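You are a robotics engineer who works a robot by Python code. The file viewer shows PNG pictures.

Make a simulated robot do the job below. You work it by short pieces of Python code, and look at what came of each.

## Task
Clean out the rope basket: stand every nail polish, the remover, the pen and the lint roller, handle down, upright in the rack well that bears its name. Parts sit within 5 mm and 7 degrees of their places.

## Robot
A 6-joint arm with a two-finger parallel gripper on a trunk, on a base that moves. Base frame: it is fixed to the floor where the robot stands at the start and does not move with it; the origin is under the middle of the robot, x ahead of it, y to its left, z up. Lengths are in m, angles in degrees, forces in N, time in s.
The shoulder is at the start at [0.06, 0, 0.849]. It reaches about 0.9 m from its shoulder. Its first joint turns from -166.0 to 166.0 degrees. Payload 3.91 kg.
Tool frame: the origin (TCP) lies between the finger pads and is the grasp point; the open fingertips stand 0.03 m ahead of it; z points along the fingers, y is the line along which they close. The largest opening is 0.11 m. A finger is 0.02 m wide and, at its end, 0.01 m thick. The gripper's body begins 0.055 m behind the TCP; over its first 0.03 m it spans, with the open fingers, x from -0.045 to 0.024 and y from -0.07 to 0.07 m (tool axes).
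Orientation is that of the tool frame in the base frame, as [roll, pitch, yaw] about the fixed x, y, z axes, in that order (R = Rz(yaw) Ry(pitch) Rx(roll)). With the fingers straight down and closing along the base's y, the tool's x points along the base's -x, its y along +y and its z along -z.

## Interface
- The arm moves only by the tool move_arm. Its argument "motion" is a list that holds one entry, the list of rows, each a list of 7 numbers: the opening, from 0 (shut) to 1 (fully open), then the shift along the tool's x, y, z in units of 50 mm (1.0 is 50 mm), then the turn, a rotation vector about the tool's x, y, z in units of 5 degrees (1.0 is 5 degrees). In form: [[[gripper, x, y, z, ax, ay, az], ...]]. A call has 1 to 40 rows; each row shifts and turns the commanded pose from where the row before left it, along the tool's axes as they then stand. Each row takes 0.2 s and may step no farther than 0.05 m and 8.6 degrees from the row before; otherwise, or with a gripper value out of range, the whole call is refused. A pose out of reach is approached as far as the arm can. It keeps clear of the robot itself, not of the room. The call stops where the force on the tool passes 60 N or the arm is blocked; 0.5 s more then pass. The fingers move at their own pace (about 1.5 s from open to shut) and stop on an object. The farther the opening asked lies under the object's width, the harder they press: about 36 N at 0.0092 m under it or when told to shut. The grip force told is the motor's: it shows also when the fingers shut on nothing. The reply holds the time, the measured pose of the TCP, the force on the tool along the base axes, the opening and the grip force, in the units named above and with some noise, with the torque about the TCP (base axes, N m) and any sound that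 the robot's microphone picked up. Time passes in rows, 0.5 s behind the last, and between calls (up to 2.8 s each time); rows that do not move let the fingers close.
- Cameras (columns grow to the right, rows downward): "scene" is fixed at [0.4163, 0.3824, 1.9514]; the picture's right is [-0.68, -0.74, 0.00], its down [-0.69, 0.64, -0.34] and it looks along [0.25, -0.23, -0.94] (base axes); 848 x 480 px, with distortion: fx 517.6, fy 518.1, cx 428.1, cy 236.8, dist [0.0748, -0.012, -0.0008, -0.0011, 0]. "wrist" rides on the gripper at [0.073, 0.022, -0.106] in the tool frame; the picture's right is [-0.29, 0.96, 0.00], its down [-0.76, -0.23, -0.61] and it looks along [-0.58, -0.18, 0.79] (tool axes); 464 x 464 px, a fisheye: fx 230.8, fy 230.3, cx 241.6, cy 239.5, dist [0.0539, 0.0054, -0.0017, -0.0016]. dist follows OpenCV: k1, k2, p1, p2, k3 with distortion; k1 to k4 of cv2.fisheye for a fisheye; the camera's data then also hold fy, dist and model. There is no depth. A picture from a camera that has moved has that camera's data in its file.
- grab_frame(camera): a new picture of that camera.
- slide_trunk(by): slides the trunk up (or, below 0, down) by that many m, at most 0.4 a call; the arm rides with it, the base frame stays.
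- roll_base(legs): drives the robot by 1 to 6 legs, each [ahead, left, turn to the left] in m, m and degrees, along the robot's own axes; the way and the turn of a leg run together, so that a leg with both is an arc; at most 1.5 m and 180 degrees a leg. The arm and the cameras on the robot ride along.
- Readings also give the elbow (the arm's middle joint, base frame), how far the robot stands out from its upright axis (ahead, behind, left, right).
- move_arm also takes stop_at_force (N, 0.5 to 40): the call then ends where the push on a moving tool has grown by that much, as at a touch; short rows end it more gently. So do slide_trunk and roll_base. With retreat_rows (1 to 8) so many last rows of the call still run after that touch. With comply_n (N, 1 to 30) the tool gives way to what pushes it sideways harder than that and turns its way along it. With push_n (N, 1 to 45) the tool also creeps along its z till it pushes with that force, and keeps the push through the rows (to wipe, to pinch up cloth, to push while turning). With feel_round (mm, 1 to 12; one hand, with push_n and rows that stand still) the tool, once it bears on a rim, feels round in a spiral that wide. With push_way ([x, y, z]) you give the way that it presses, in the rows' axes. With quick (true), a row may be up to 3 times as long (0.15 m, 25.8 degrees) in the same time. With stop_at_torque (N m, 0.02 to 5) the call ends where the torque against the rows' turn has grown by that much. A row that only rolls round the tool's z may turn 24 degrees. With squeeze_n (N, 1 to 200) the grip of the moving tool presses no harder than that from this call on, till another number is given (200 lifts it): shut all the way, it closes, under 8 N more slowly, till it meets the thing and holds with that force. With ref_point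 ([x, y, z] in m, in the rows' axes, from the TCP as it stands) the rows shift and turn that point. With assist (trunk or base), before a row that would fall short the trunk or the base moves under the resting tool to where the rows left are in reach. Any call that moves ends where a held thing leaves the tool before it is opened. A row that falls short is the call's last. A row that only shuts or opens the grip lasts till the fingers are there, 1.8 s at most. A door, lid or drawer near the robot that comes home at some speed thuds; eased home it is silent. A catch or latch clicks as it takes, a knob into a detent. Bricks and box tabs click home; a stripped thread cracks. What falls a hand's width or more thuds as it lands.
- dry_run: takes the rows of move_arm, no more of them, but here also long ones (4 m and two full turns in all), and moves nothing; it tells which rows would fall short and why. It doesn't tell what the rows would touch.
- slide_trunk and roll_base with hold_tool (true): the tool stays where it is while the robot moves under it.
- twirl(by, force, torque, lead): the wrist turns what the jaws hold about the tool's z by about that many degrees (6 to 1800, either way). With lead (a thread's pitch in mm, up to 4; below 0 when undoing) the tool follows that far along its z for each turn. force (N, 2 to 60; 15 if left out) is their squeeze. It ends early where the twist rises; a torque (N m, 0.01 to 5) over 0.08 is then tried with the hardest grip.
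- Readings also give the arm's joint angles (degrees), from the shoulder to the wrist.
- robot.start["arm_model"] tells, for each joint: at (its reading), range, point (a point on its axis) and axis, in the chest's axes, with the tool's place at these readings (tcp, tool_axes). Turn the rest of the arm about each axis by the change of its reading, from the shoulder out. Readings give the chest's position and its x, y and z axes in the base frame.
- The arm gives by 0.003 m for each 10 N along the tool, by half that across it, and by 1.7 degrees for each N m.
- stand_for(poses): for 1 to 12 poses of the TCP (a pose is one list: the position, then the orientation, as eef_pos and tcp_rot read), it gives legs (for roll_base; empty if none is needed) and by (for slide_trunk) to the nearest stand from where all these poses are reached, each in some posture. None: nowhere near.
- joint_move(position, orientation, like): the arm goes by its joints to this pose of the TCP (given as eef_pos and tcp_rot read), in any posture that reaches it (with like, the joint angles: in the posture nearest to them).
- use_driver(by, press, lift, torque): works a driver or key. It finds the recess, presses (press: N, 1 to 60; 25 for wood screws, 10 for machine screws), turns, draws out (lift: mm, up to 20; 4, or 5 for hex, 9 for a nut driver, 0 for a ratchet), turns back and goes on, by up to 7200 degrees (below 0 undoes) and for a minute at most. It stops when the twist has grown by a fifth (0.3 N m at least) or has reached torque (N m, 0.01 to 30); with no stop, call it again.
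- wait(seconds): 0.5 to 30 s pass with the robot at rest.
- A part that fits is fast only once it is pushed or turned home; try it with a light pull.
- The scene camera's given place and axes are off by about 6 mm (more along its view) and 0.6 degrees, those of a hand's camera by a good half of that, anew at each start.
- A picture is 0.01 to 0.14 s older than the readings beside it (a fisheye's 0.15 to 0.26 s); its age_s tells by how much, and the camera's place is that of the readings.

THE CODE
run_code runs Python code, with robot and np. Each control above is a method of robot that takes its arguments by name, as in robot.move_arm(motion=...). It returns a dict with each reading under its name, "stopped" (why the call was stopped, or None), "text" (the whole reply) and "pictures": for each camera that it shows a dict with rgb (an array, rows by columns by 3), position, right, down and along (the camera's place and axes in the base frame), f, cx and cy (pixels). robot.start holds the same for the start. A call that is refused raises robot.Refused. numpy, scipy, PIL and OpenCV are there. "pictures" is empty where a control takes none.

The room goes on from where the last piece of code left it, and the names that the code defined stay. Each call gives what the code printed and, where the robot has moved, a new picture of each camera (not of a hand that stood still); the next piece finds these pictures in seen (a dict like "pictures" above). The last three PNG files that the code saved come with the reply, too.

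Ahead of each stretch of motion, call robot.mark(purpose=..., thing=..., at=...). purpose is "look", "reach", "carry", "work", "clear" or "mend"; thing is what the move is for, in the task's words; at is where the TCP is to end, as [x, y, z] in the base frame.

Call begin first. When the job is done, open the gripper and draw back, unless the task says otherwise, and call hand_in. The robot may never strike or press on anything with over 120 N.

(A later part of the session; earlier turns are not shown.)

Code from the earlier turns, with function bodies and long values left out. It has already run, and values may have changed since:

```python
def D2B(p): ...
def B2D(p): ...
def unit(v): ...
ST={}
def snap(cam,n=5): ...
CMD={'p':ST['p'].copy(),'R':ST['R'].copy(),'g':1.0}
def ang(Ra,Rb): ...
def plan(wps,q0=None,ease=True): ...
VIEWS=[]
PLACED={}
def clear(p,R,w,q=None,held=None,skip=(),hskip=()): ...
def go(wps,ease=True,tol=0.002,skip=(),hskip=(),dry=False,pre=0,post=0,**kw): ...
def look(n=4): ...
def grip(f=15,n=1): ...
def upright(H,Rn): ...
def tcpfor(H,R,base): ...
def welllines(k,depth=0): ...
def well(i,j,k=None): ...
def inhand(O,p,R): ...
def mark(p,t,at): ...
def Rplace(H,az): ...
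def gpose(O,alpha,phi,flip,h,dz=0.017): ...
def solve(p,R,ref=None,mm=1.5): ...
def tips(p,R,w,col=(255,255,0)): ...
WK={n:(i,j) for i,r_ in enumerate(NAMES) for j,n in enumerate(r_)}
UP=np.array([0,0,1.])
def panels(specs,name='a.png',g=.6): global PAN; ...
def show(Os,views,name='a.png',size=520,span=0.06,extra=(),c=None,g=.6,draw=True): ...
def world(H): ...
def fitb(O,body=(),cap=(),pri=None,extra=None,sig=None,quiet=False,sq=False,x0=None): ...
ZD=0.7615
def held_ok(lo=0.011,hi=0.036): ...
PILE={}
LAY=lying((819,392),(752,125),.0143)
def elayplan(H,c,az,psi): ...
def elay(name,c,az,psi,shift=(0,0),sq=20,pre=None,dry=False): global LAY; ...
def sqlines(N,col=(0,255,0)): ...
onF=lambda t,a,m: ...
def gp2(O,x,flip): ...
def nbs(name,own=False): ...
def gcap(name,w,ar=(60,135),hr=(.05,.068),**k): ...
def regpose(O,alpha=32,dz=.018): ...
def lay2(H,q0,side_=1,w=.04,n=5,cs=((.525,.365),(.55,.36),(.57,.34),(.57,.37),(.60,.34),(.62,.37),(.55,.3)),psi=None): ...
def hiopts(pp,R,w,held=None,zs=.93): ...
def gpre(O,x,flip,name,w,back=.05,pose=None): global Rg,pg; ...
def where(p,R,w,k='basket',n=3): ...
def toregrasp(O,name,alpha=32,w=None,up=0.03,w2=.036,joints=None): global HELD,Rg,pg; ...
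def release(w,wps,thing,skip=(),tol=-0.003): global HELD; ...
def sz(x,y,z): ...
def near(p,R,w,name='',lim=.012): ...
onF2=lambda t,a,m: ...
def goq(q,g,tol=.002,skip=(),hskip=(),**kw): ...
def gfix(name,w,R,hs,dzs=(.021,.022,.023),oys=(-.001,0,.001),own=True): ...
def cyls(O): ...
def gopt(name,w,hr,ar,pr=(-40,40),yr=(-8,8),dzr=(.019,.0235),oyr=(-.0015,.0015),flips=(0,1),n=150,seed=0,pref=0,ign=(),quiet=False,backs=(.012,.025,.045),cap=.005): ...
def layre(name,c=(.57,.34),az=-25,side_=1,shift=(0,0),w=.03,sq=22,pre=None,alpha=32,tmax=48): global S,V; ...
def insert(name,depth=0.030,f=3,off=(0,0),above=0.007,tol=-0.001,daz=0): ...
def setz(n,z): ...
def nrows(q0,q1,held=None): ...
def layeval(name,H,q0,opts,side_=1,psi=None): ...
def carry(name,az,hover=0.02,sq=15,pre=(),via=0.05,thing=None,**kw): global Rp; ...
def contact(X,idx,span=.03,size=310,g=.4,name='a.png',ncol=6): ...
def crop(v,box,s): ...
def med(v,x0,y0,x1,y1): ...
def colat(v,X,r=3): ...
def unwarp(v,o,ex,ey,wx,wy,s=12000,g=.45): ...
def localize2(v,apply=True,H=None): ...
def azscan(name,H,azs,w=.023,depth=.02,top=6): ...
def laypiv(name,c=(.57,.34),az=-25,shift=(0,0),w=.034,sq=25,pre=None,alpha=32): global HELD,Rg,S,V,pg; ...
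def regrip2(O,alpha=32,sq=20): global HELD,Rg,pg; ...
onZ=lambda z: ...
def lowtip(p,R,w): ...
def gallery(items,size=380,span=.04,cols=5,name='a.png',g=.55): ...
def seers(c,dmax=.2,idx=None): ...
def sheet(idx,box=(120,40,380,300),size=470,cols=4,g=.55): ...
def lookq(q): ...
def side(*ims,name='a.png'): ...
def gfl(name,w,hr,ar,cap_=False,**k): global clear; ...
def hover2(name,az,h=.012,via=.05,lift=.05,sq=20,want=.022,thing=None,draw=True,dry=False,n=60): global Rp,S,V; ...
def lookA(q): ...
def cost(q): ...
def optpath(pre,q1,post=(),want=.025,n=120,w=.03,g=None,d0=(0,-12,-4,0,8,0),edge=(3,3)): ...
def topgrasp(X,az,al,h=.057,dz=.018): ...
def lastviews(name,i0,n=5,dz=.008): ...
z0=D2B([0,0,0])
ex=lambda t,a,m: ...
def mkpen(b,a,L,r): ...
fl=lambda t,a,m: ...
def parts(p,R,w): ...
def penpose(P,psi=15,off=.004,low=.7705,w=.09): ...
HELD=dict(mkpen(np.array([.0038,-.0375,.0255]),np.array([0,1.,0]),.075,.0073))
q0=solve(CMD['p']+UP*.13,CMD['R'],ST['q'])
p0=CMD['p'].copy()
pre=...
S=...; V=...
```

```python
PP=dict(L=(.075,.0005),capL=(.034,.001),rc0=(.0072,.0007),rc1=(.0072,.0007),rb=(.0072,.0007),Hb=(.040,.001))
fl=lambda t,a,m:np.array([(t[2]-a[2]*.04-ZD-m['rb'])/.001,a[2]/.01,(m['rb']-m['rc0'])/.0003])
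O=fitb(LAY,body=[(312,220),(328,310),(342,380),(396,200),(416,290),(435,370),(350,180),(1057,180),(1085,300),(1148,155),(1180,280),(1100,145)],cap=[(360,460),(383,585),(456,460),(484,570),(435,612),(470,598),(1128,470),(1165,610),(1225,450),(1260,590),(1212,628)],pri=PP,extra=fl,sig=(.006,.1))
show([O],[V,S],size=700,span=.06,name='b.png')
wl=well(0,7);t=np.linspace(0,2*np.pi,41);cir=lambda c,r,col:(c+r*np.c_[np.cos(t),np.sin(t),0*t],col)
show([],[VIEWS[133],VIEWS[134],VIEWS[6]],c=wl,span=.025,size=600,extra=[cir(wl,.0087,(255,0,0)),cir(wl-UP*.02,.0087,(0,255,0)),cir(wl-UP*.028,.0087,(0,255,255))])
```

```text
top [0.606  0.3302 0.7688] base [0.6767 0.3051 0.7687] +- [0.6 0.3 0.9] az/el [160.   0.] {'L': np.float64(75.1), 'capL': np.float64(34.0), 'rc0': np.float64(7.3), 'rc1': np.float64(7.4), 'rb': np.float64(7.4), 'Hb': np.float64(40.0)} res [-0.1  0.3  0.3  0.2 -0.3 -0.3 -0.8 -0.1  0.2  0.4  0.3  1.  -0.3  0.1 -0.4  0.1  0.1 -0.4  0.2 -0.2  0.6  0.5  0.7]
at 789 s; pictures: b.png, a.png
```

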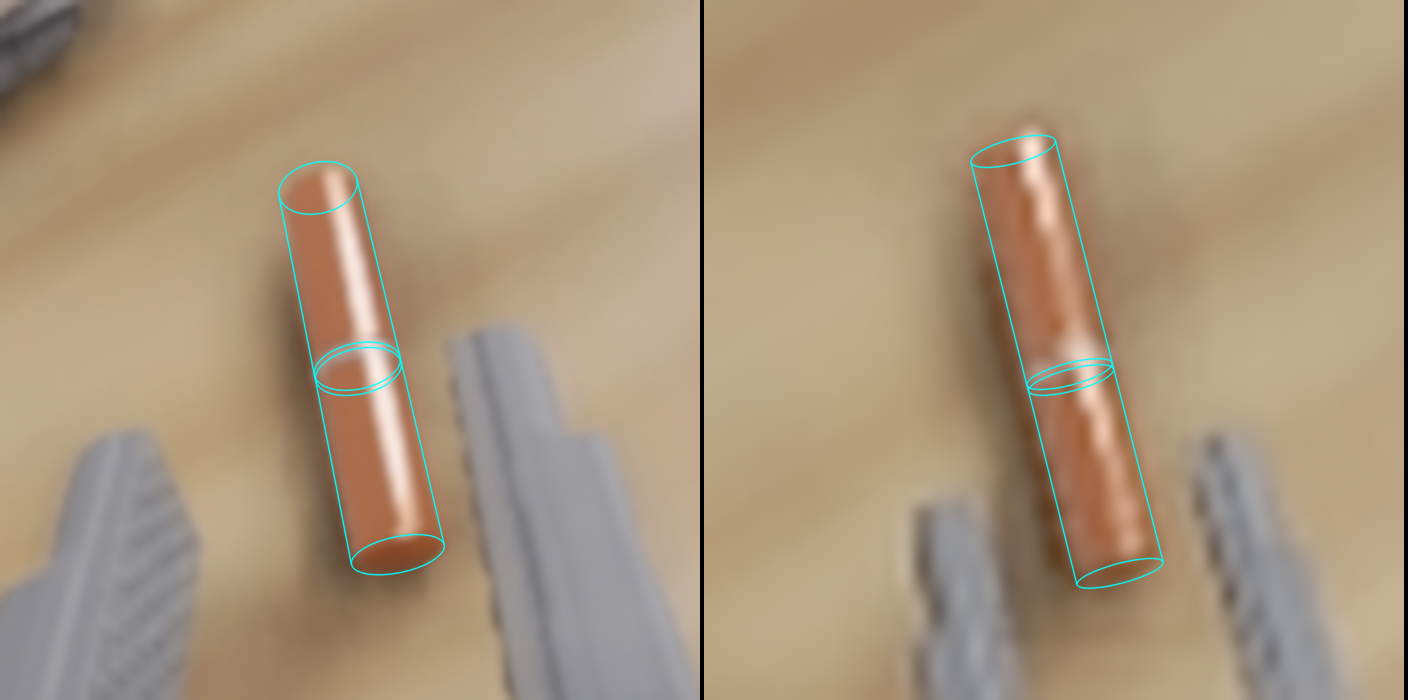

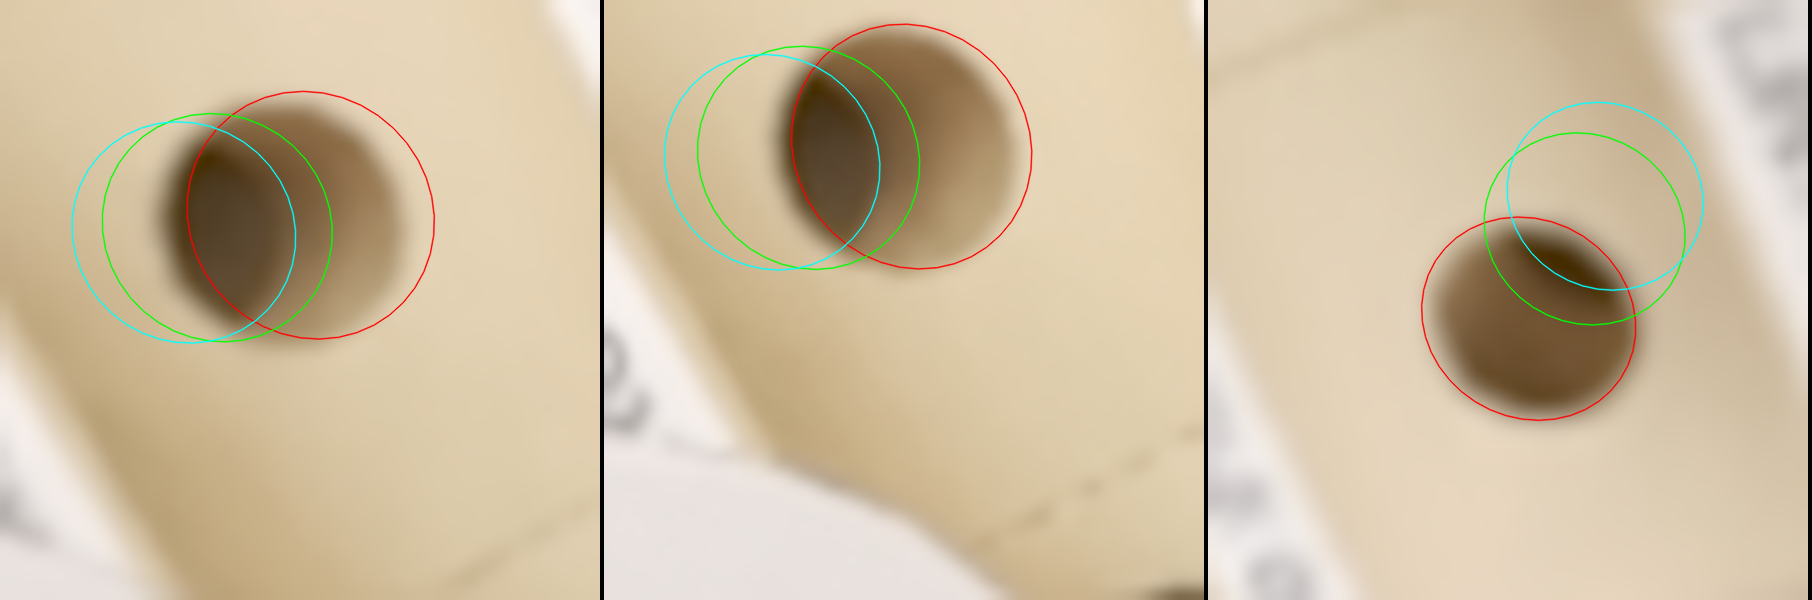

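```python
PEN=mkpen(O['b'],O['a'],.075,.0073)
def penreg(P,al,h,low=.002):
    p,R=gpose(P,al,0,1,h,.018);lo=min((p+R@[x,0,.03])[2] for x in(-.01,.01));return p+UP*(ZD+low-lo),R
for al in (28,32,38,45):
  for h in (.062,.068):
    p,R=penreg(PEN,al,h);H=inhand(PEN,p,R);ts=np.linspace(0,.075,76);Pt=H['b']+ts[:,None]*H['a'];m=(abs(Pt[:,0])<.01)&(Pt[:,2]<.03)
    q=solve(p,R,ST['q']);print(al,h,'chord %.0f-%.0f'%(ts[m].min()*1e3,ts[m].max()*1e3),'%.3f %s %s'%clear(p,R,.026,q,None,('desk',)),'%.4f %s %s'%clear(p,R,.026,q),azscan('PEN',H,list(range(60,105,5))+list(range(-100,-55,5)),w=.02,depth=.027,top=5))
```

```text
28 0.062 chord 54-66 0.034 basket body 0.0038 desk finger [(7.7, -75, 'GARNET', 'finger', 25, 103), (6.3, 75, 'card', 'arm', 67, -133), (6.3, -80, 'roller', 'body', 28, 104), (3.6, 80, 'roller', 'body', 70, -136), (2.8, -70, 'card', 'arm', 22, 101)]
28 0.068 chord 60-72 0.034 basket body 0.0038 desk finger [(10.6, -75, 'GARNET', 'finger', 25, 101), (9.0, -80, 'roller', 'body', 29, 103), (6.9, 75, 'card', 'arm', 67, -133), (6.8, 80, 'roller', 'body', 70, -136), (5.9, -85, 'roller', 'body', 32, 105)]
32 0.062 chord 54-65 0.034 basket body 0.0039 desk finger [(8.9, 80, 'roller', 'body', 73, -137), (7.5, -85, 'roller', 'body', 33, 116), (6.5, -80, 'GARNET', 'finger', 29, 115), (6.2, 75, 'card', 'arm', 70, -135), (5.0, -75, 'GARNET', 'finger', 26, 115)]
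32 0.068 chord 60-71 0.034 basket body 0.0039 desk finger [(10.7, 80, 'rack', 'finger', 74, -137), (10.1, -80, 'GARNET', 'finger', 30, 114), (9.8, -85, 'rack', 'finger', 33, 115), (9.2, 75, 'card', 'arm', 71, -135), (8.3, -75, 'card', 'arm', 26, 114)]
38 0.062 chord 55-65 0.034 basket body 0.0040 desk finger [(9.3, 80, 'rack', 'finger', 79, -139), (8.3, 85, 'rack', 'finger', 82, -141), (8.0, 75, 'card', 'body', 76, -137), (7.4, 90, 'rack', 'finger', 86, -143), (7.1, -90, 'FOREST', 'body', 39, 127)]
38 0.068 chord 61-71 0.034 basket body 0.0040 desk finger [(10.7, 80, 'rack', 'finger', 80, -139), (9.7, 85, 'rack', 'finger', 83, -141), (8.9, 90, 'rack', 'finger', 86, -143), (8.9, -90, 'rack', 'finger', 40, 126), (8.8, 75, 'card', 'body', 76, -137)]
45 0.062 chord 56-65 0.034 basket body 0.0041 desk finger [(9.2, 80, 'rack', 'finger', 86, -140), (8.2, 85, 'rack', 'finger', 90, -142), (7.4, 90, 'rack', 'finger', 93, -144), (6.4, 95, 'card', 'arm', 97, -146), (6.1, 75, 'card', 'body', 83, -139)]
45 0.068 chord 62-71 0.034 basket body 0.0041 desk finger [(10.6, 80, 'rack', 'finger', 87, -140), (9.7, 85, 'rack', 'finger', 90, -142), (9.0, 90, 'rack', 'finger', 94, -143), (8.4, 95, 'rack', 'finger', 97, -146), (6.9, 75, 'card', 'body', 83, -138)]
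at 789 s; pictures: none, as the robot has not moved
```

```python
pg,Rg=penreg(PEN,35,.064,low=-.0015);mark('reach','pen',pg)
r=go([dict(p=pg-Rg[:,2]*.008+UP*.009,R=Rg,g=.028/.11,v=.012),dict(p=pg,v=.004)],tol=-.004,stop_at_force=2.5)
lo=min((CMD['p']+CMD['R']@[x,0,.03])[2] for x in(-.01,.01));print('virtual corner above desk %.4f'%(lo-ZD))
V=look(4);show([PEN],[V],size=800,span=.05,extra=tips(CMD['p'],CMD['R'],.028))
```

```text
rows 8 clear 0.0005 desk finger row 8 jmargin 47
t792 D[0.6029 0.332  0.7861] err[ 16.1  -9.9 -36.4] w0.0280 gf0 F[-1.5, 0.7, 2.8] T[-0.01, -0.05, 0.04] q[-61  70 103 -86  55  -8] STOP: stopped in row 8: the force on the tool changed by as much as was asked; the commanded pose now lies on the row's line, as far along as the tool got
virtual corner above desk -0.0008
at 791 s; pictures: scene, wrist, a.png
```

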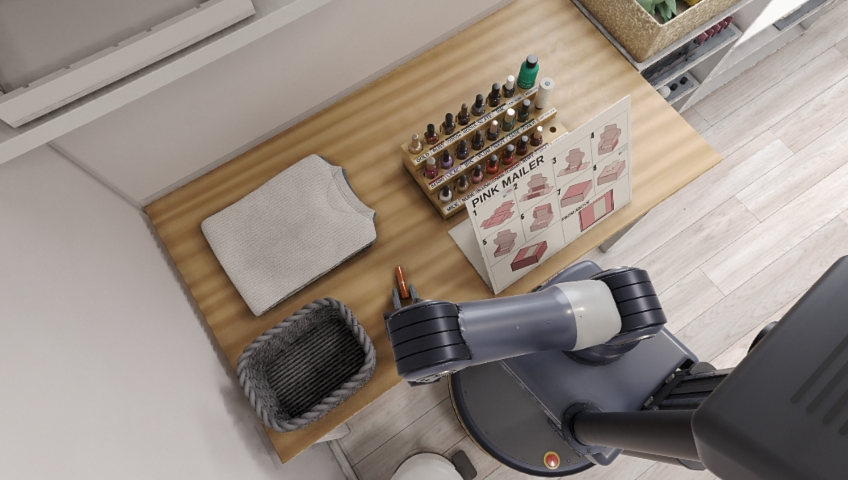

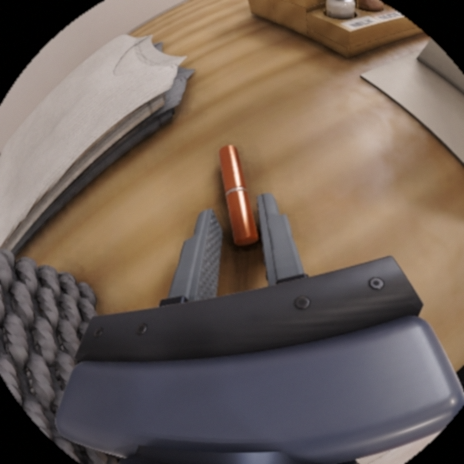

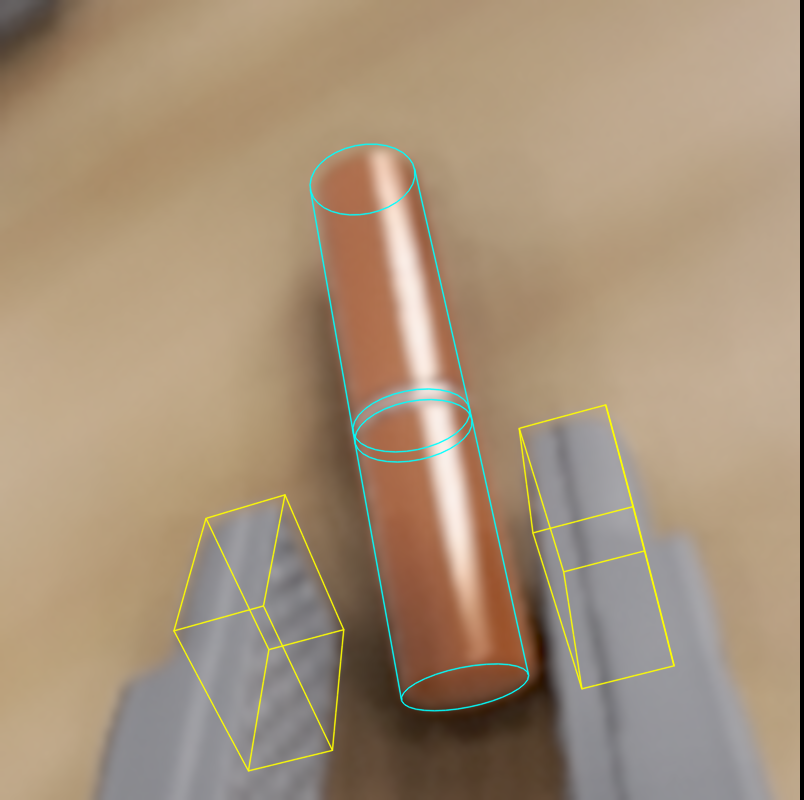

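```python
r=go([dict(p=CMD['p']+UP*.0012,v=.004)],tol=-.004);r=grip(20)
HELD=inhand(PEN,CMD['p'],CMD['R']);HELD['b'][1]=0;HELD['a'][1]=0;HELD['a']=unit(HELD['a']);print(held_ok(.012,.016),np.round(HELD['b'],4),np.round(HELD['a'],3))
print(azscan('PEN',HELD,list(range(70,100,2)),w=.02,depth=.027,top=6))
V=look(5);show([world(HELD)],[V],size=800,span=.05);_=hover2('PEN',82,h=.008,dry=True,n=150,want=.022)
```

```text
rows 1 clear 0.0030 start contact row 0 jmargin 48
t792 D[0.6019 0.3329 0.7876] err[-0.9  1.   0.3] w0.0280 gf0 F[0.5, 0.4, 0.2] T[0.02, -0.03, 0.05] q[-61  70 103 -86  55  -9]
t793 D[0.6023 0.3328 0.7875] err[-0.2  0.4  0.1] w0.0136 gf18 F[0.9, 2.3, 1.2] T[0.03, -0.06, 0.03] q[-61  70 103 -86  55  -8] mean force: [-0.16, 0.29, 0.82]
True [0.0301 0.     0.0756] [-0.573  0.    -0.82 ]
[(10.1, 76, 'rack', 'finger', 74, -136), (9.7, 78, 'rack', 'finger', 75, -137), (9.4, 80, 'rack', 'finger', 76, -138), (9.0, 82, 'rack', 'finger', 77, -139), (8.6, 84, 'roller', 'body', 79, -140), (8.4, 74, 'card', 'body', 73, -135)]
  mid [ 12.  -9. -12. -26.  15.   4.] clear 0.022
  rows 32 clear 0.0080 rack held row 32 jmargin 30
at 793 s; pictures: scene, wrist, a.png
```

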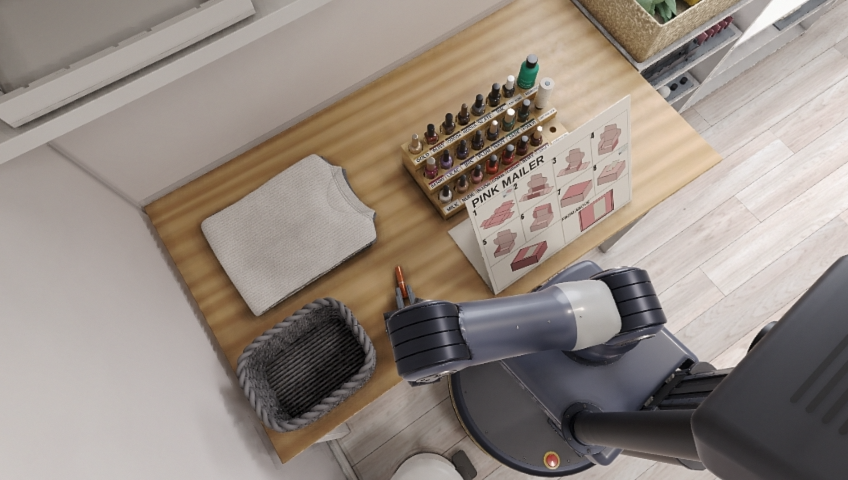

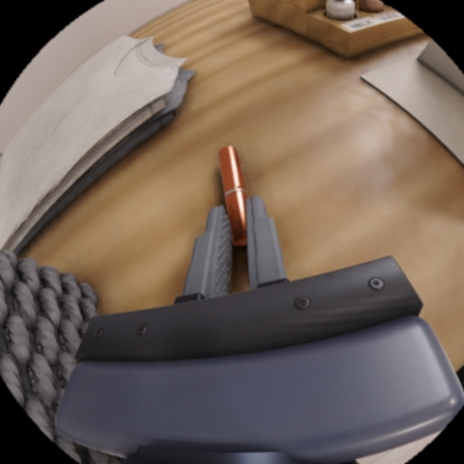

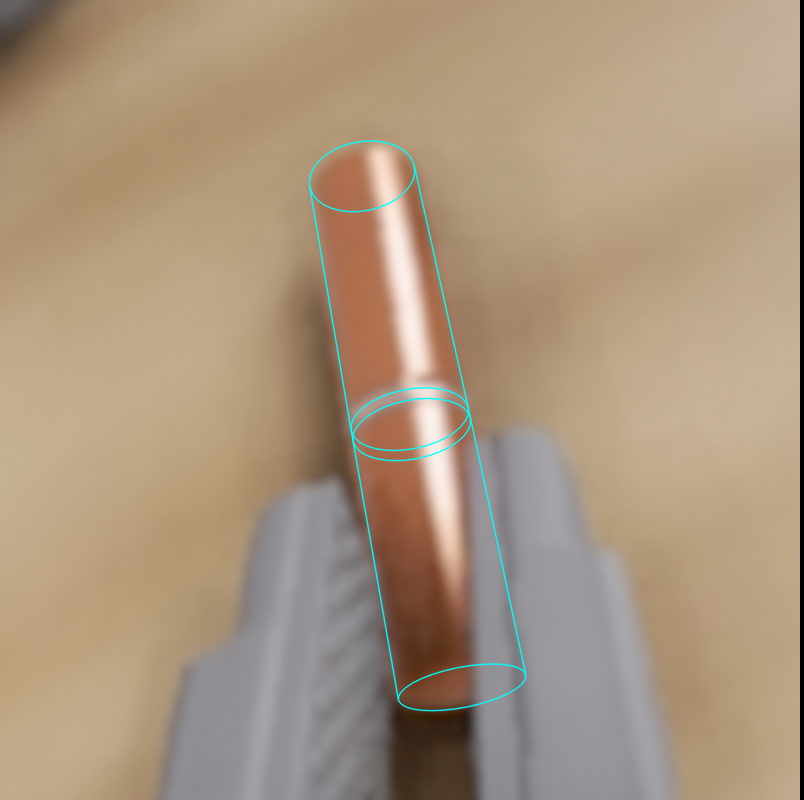

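```python
r=hover2('PEN',81,h=.008,n=150,want=.022,thing='pen',sq=20)
```

```text
mid [ 14. -11. -13. -22.  16.  -0.] clear 0.023
  rows 31 clear 0.0080 rack held row 31 jmargin 30
t800 D[ 0.75   -0.2331  0.8804] err[ 1.4  0.  -1.3] w0.0136 gf17 F[0.9, -0.4, 0.3] T[0.0, 0.01, -0.02] q[  54   66   58   28   79 -138]
  localize: only 0 wells
at 800 s; pictures: scene, wrist, a.png
```

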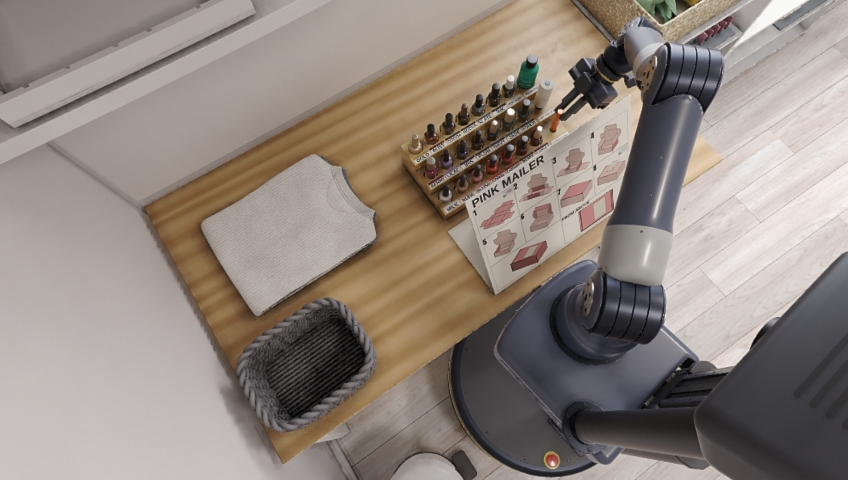

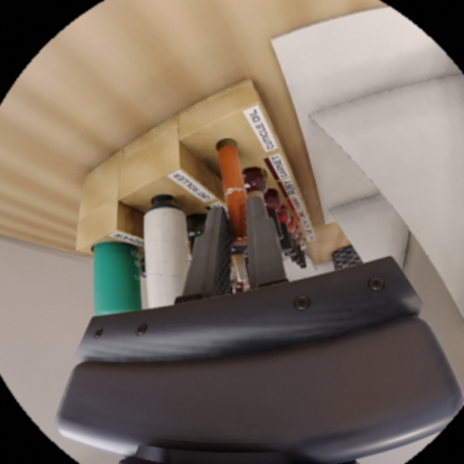

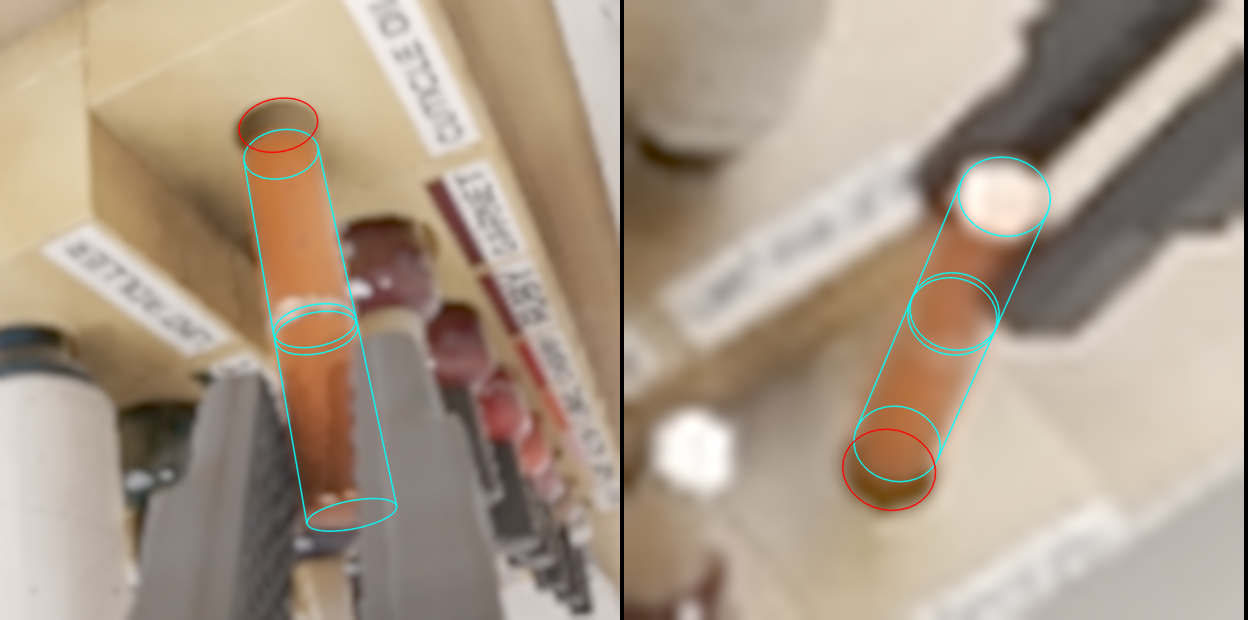

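```python
V=look(12);S=snap('scene',16);wl=well(0,7);Wd=world(HELD)
show([Wd],[V,S],c=wl+UP*.005,span=.02,size=800,extra=[cir(wl,.0085,(255,0,0))],g=.7)
```

```text
at 800 s; pictures: a.png
```

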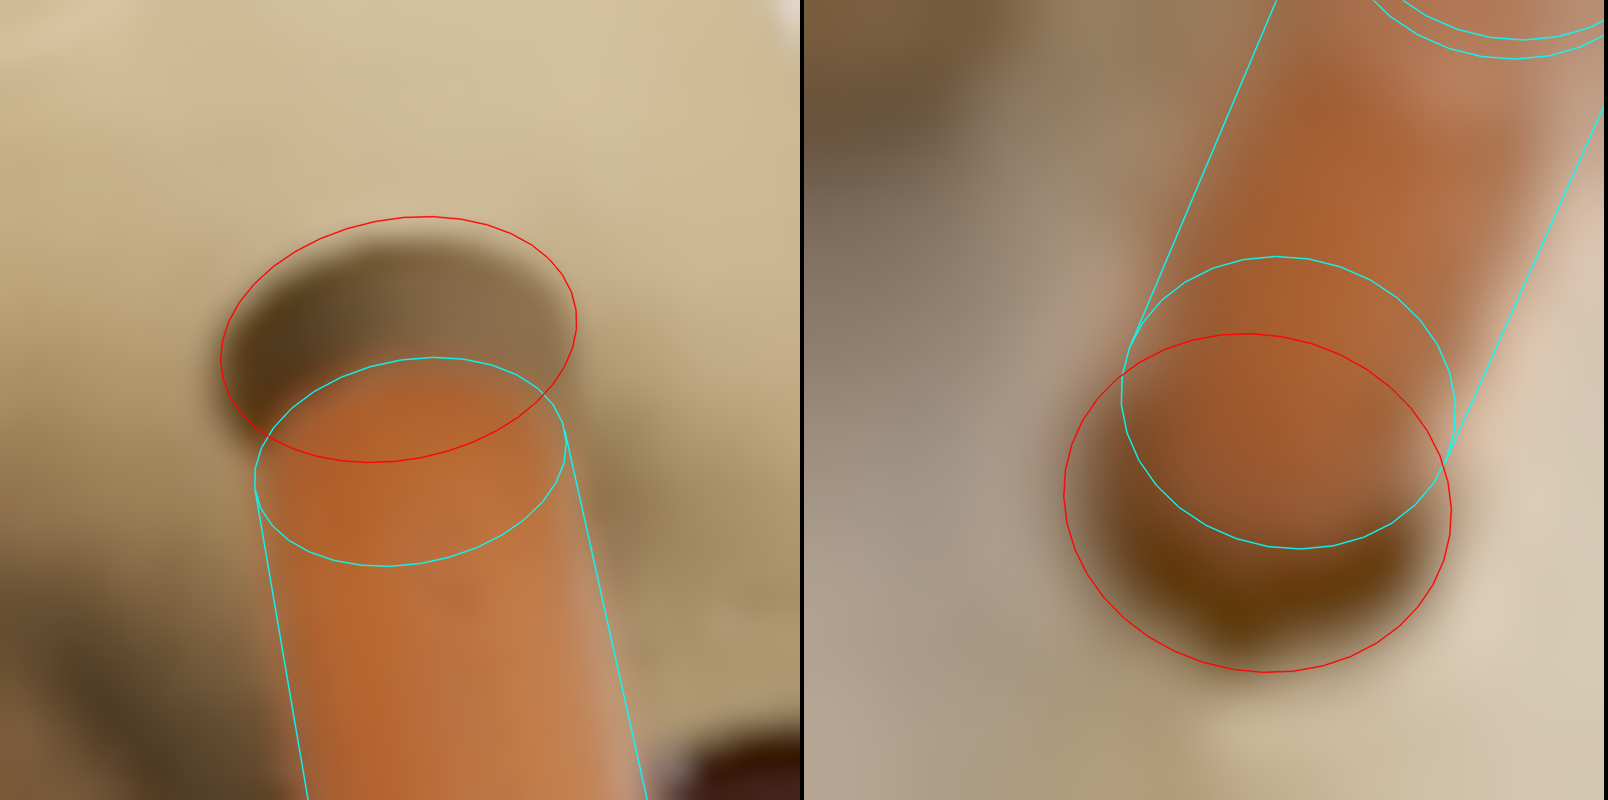

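```python
mark('carry','pen',tcpfor(HELD,CMD['R'],wl-UP*.027))
R=upright(HELD,CMD['R']);w2=wl+D2B([.0002,.0004,0])-z0
r=go([dict(p=tcpfor(HELD,R,w2+UP*.003),R=R,v=.004,b=.5),dict(p=tcpfor(HELD,R,w2-UP*.032),v=.004)],hskip=('rack','desk'),tol=-.002,stop_at_force=2.5)
print('base rel. well',B2D(CMD['p']+CMD['R']@HELD['b']-wl+z0))
V=look(6);S=snap('scene',8);show([world(HELD)],[V,S],span=.05,size=750,extra=[cir(wl,.0085,(255,0,0))])
```

```text
rows 12 clear 0.0101 roller body row 12 jmargin 33
t803 D[ 0.7489 -0.233   0.8477] err[ -0.2   0.3 -33.6] w0.0136 gf18 F[0.2, -1.0, 0.4] T[-0.02, -0.02, 0.01] q[  54   70   58   28   77 -139] STOP: stopped in row 11: the force on the tool changed by as much as was asked; the commanded pose now lies on the row's line, as far along as the tool got
base rel. well [ 0.0006 -0.     -0.0261]
at 803 s; pictures: scene, wrist, a.png
```

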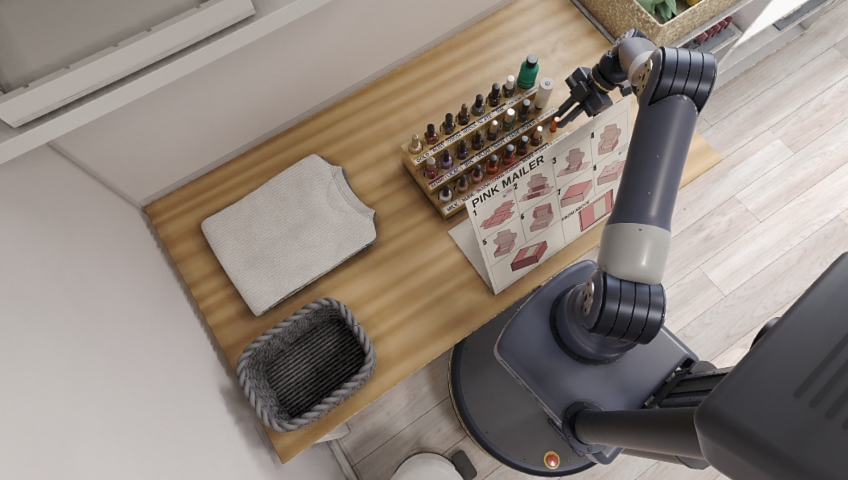

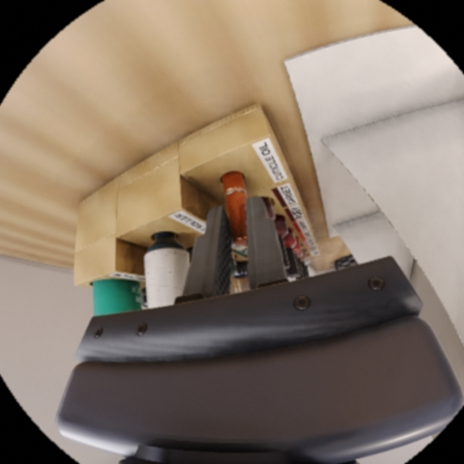

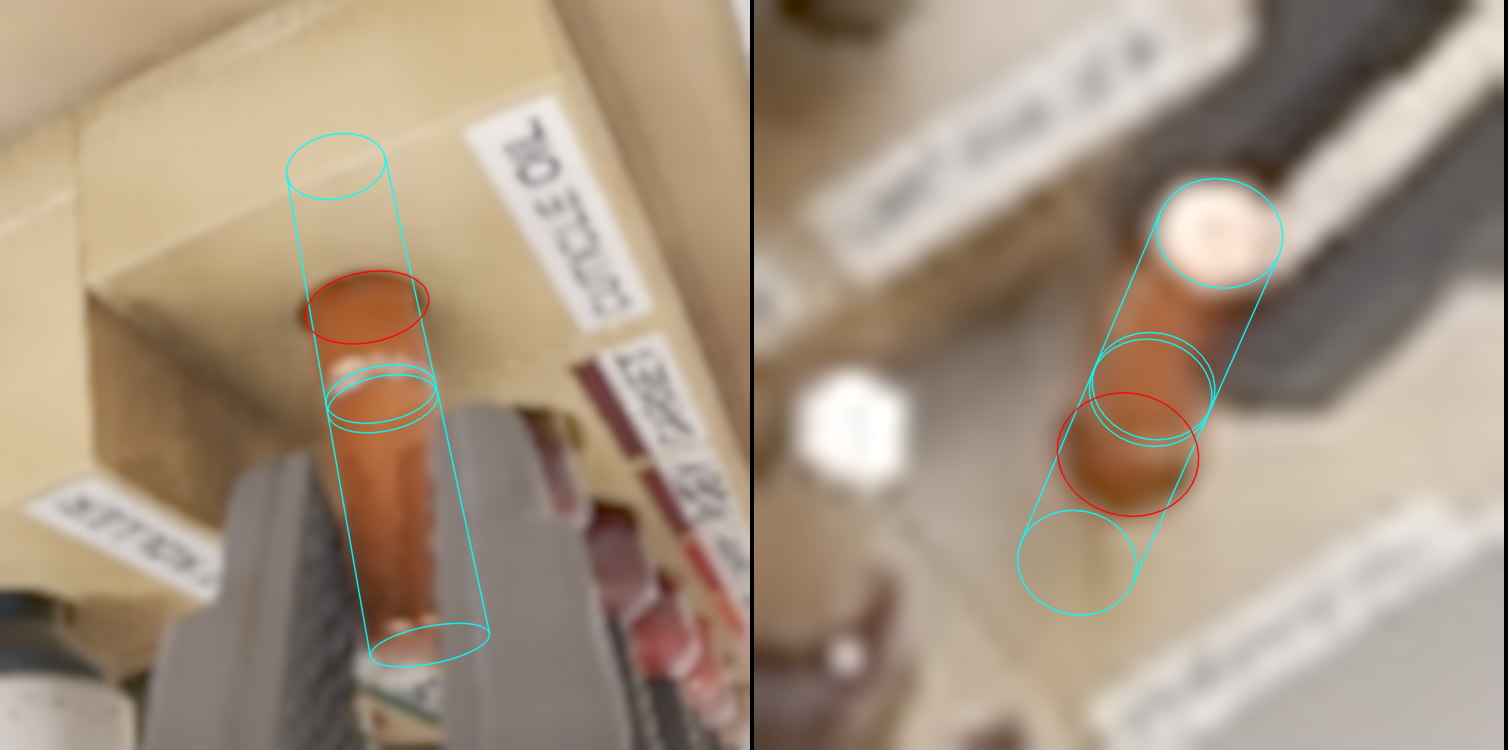

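```python
b=wl-UP*.026;PLACED['PEN']=[(b,UP,.075,.0075)];z=CMD['R'][:,2];p=CMD['p'].copy()
wps=[dict(p=p-z*.012+UP*.008,v=.012),dict(p=p-z*.03+UP*.045,v=.025,g=.03/.11),dict(p=p-z*.04+UP*.15+D2B([.02,0,0])-z0,v=.04,g=.08/.11)]
r=release(.022,wps,'pen',skip=('PEN',),tol=.003)
V=look(10);S=snap('scene',16)
bx=(390,40,590,230);panels([(S,bx,6,[])],name='a.png',g=.75)
gallery([('GARNET',VIEWS[-3],well(0,6)+UP*.006),('GARNET',V,well(0,6)+UP*.006)],size=700,span=.03,cols=2,g=.45,name='b.png')
```

```text
rows 9 clear 0.0084 rack finger row 1
t806 D[ 0.7664 -0.2576  1.0324] err[ 0.9 -2.3  1.8] w0.0800 gf0 F[0.4, 0.2, -0.4] T[-0.01, 0.0, 0.0] q[  54   57   47   27   98 -129]
at 806 s; pictures: scene, wrist, a.png, b.png
```

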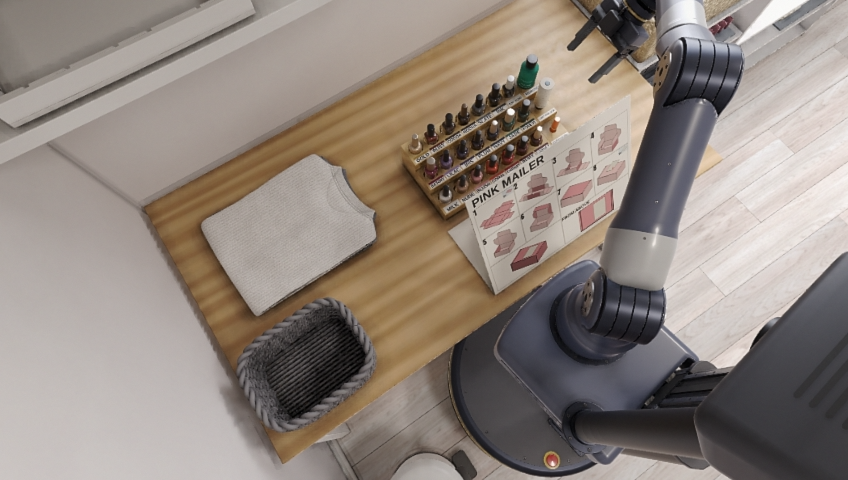

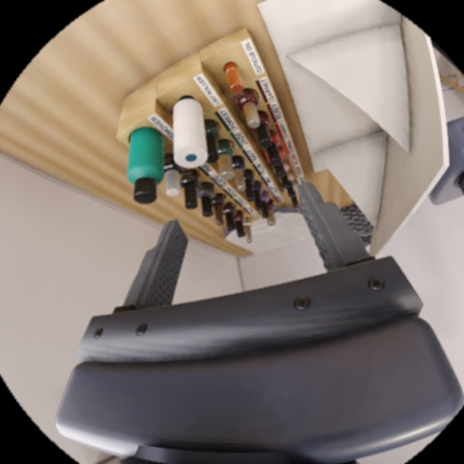

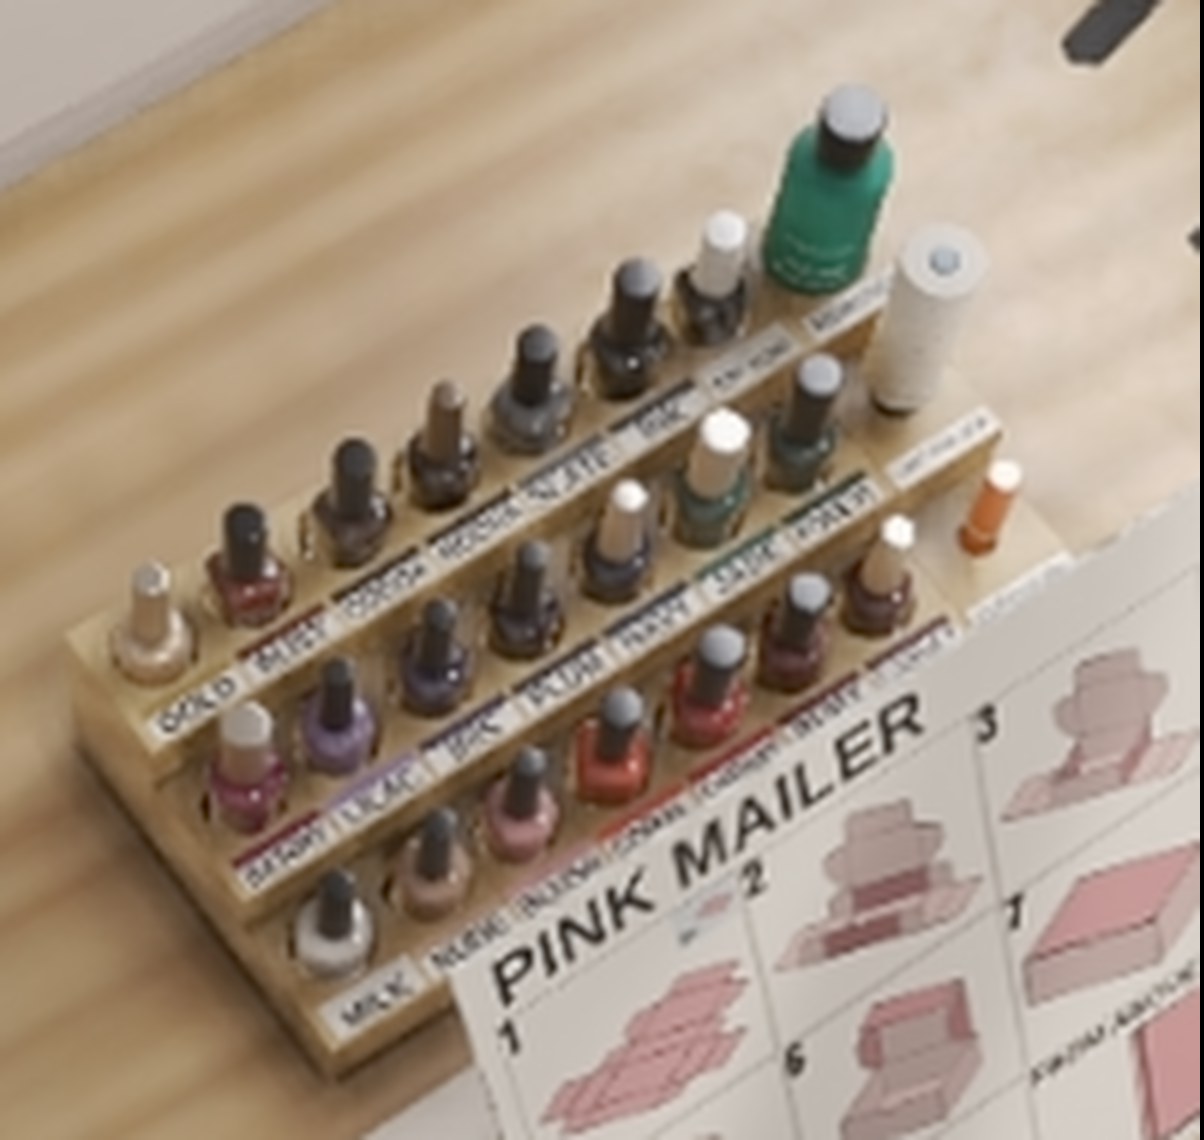

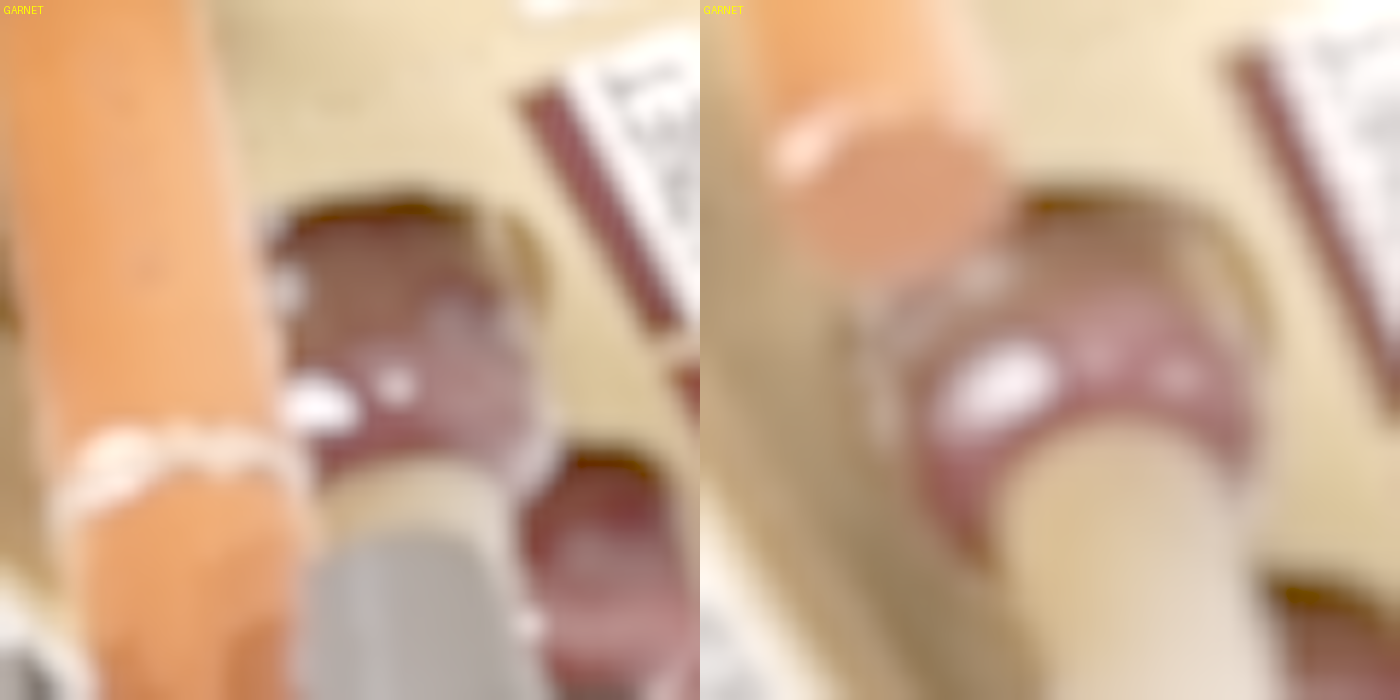

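```python
ls=[]
for nm,k in WK.items():
    w_=well(*k);h={'ROLLER':.095,'REMOVER':.087,'PEN':.049}.get(nm,.0555);rr={'ROLLER':.017,'REMOVER':.0125,'PEN':.0073}.get(nm,.008)
    ls+=[cir(w_+UP*h,rr,(0,255,255))]+welllines(k)
panels([(S,(395,45,575,215),8.5,ls)],name='b.png',g=.7)
sheet(list(range(72,84)),box=(140,90,350,300),g=.5)
```

```text
at 806 s; pictures: b.png, a.png
```

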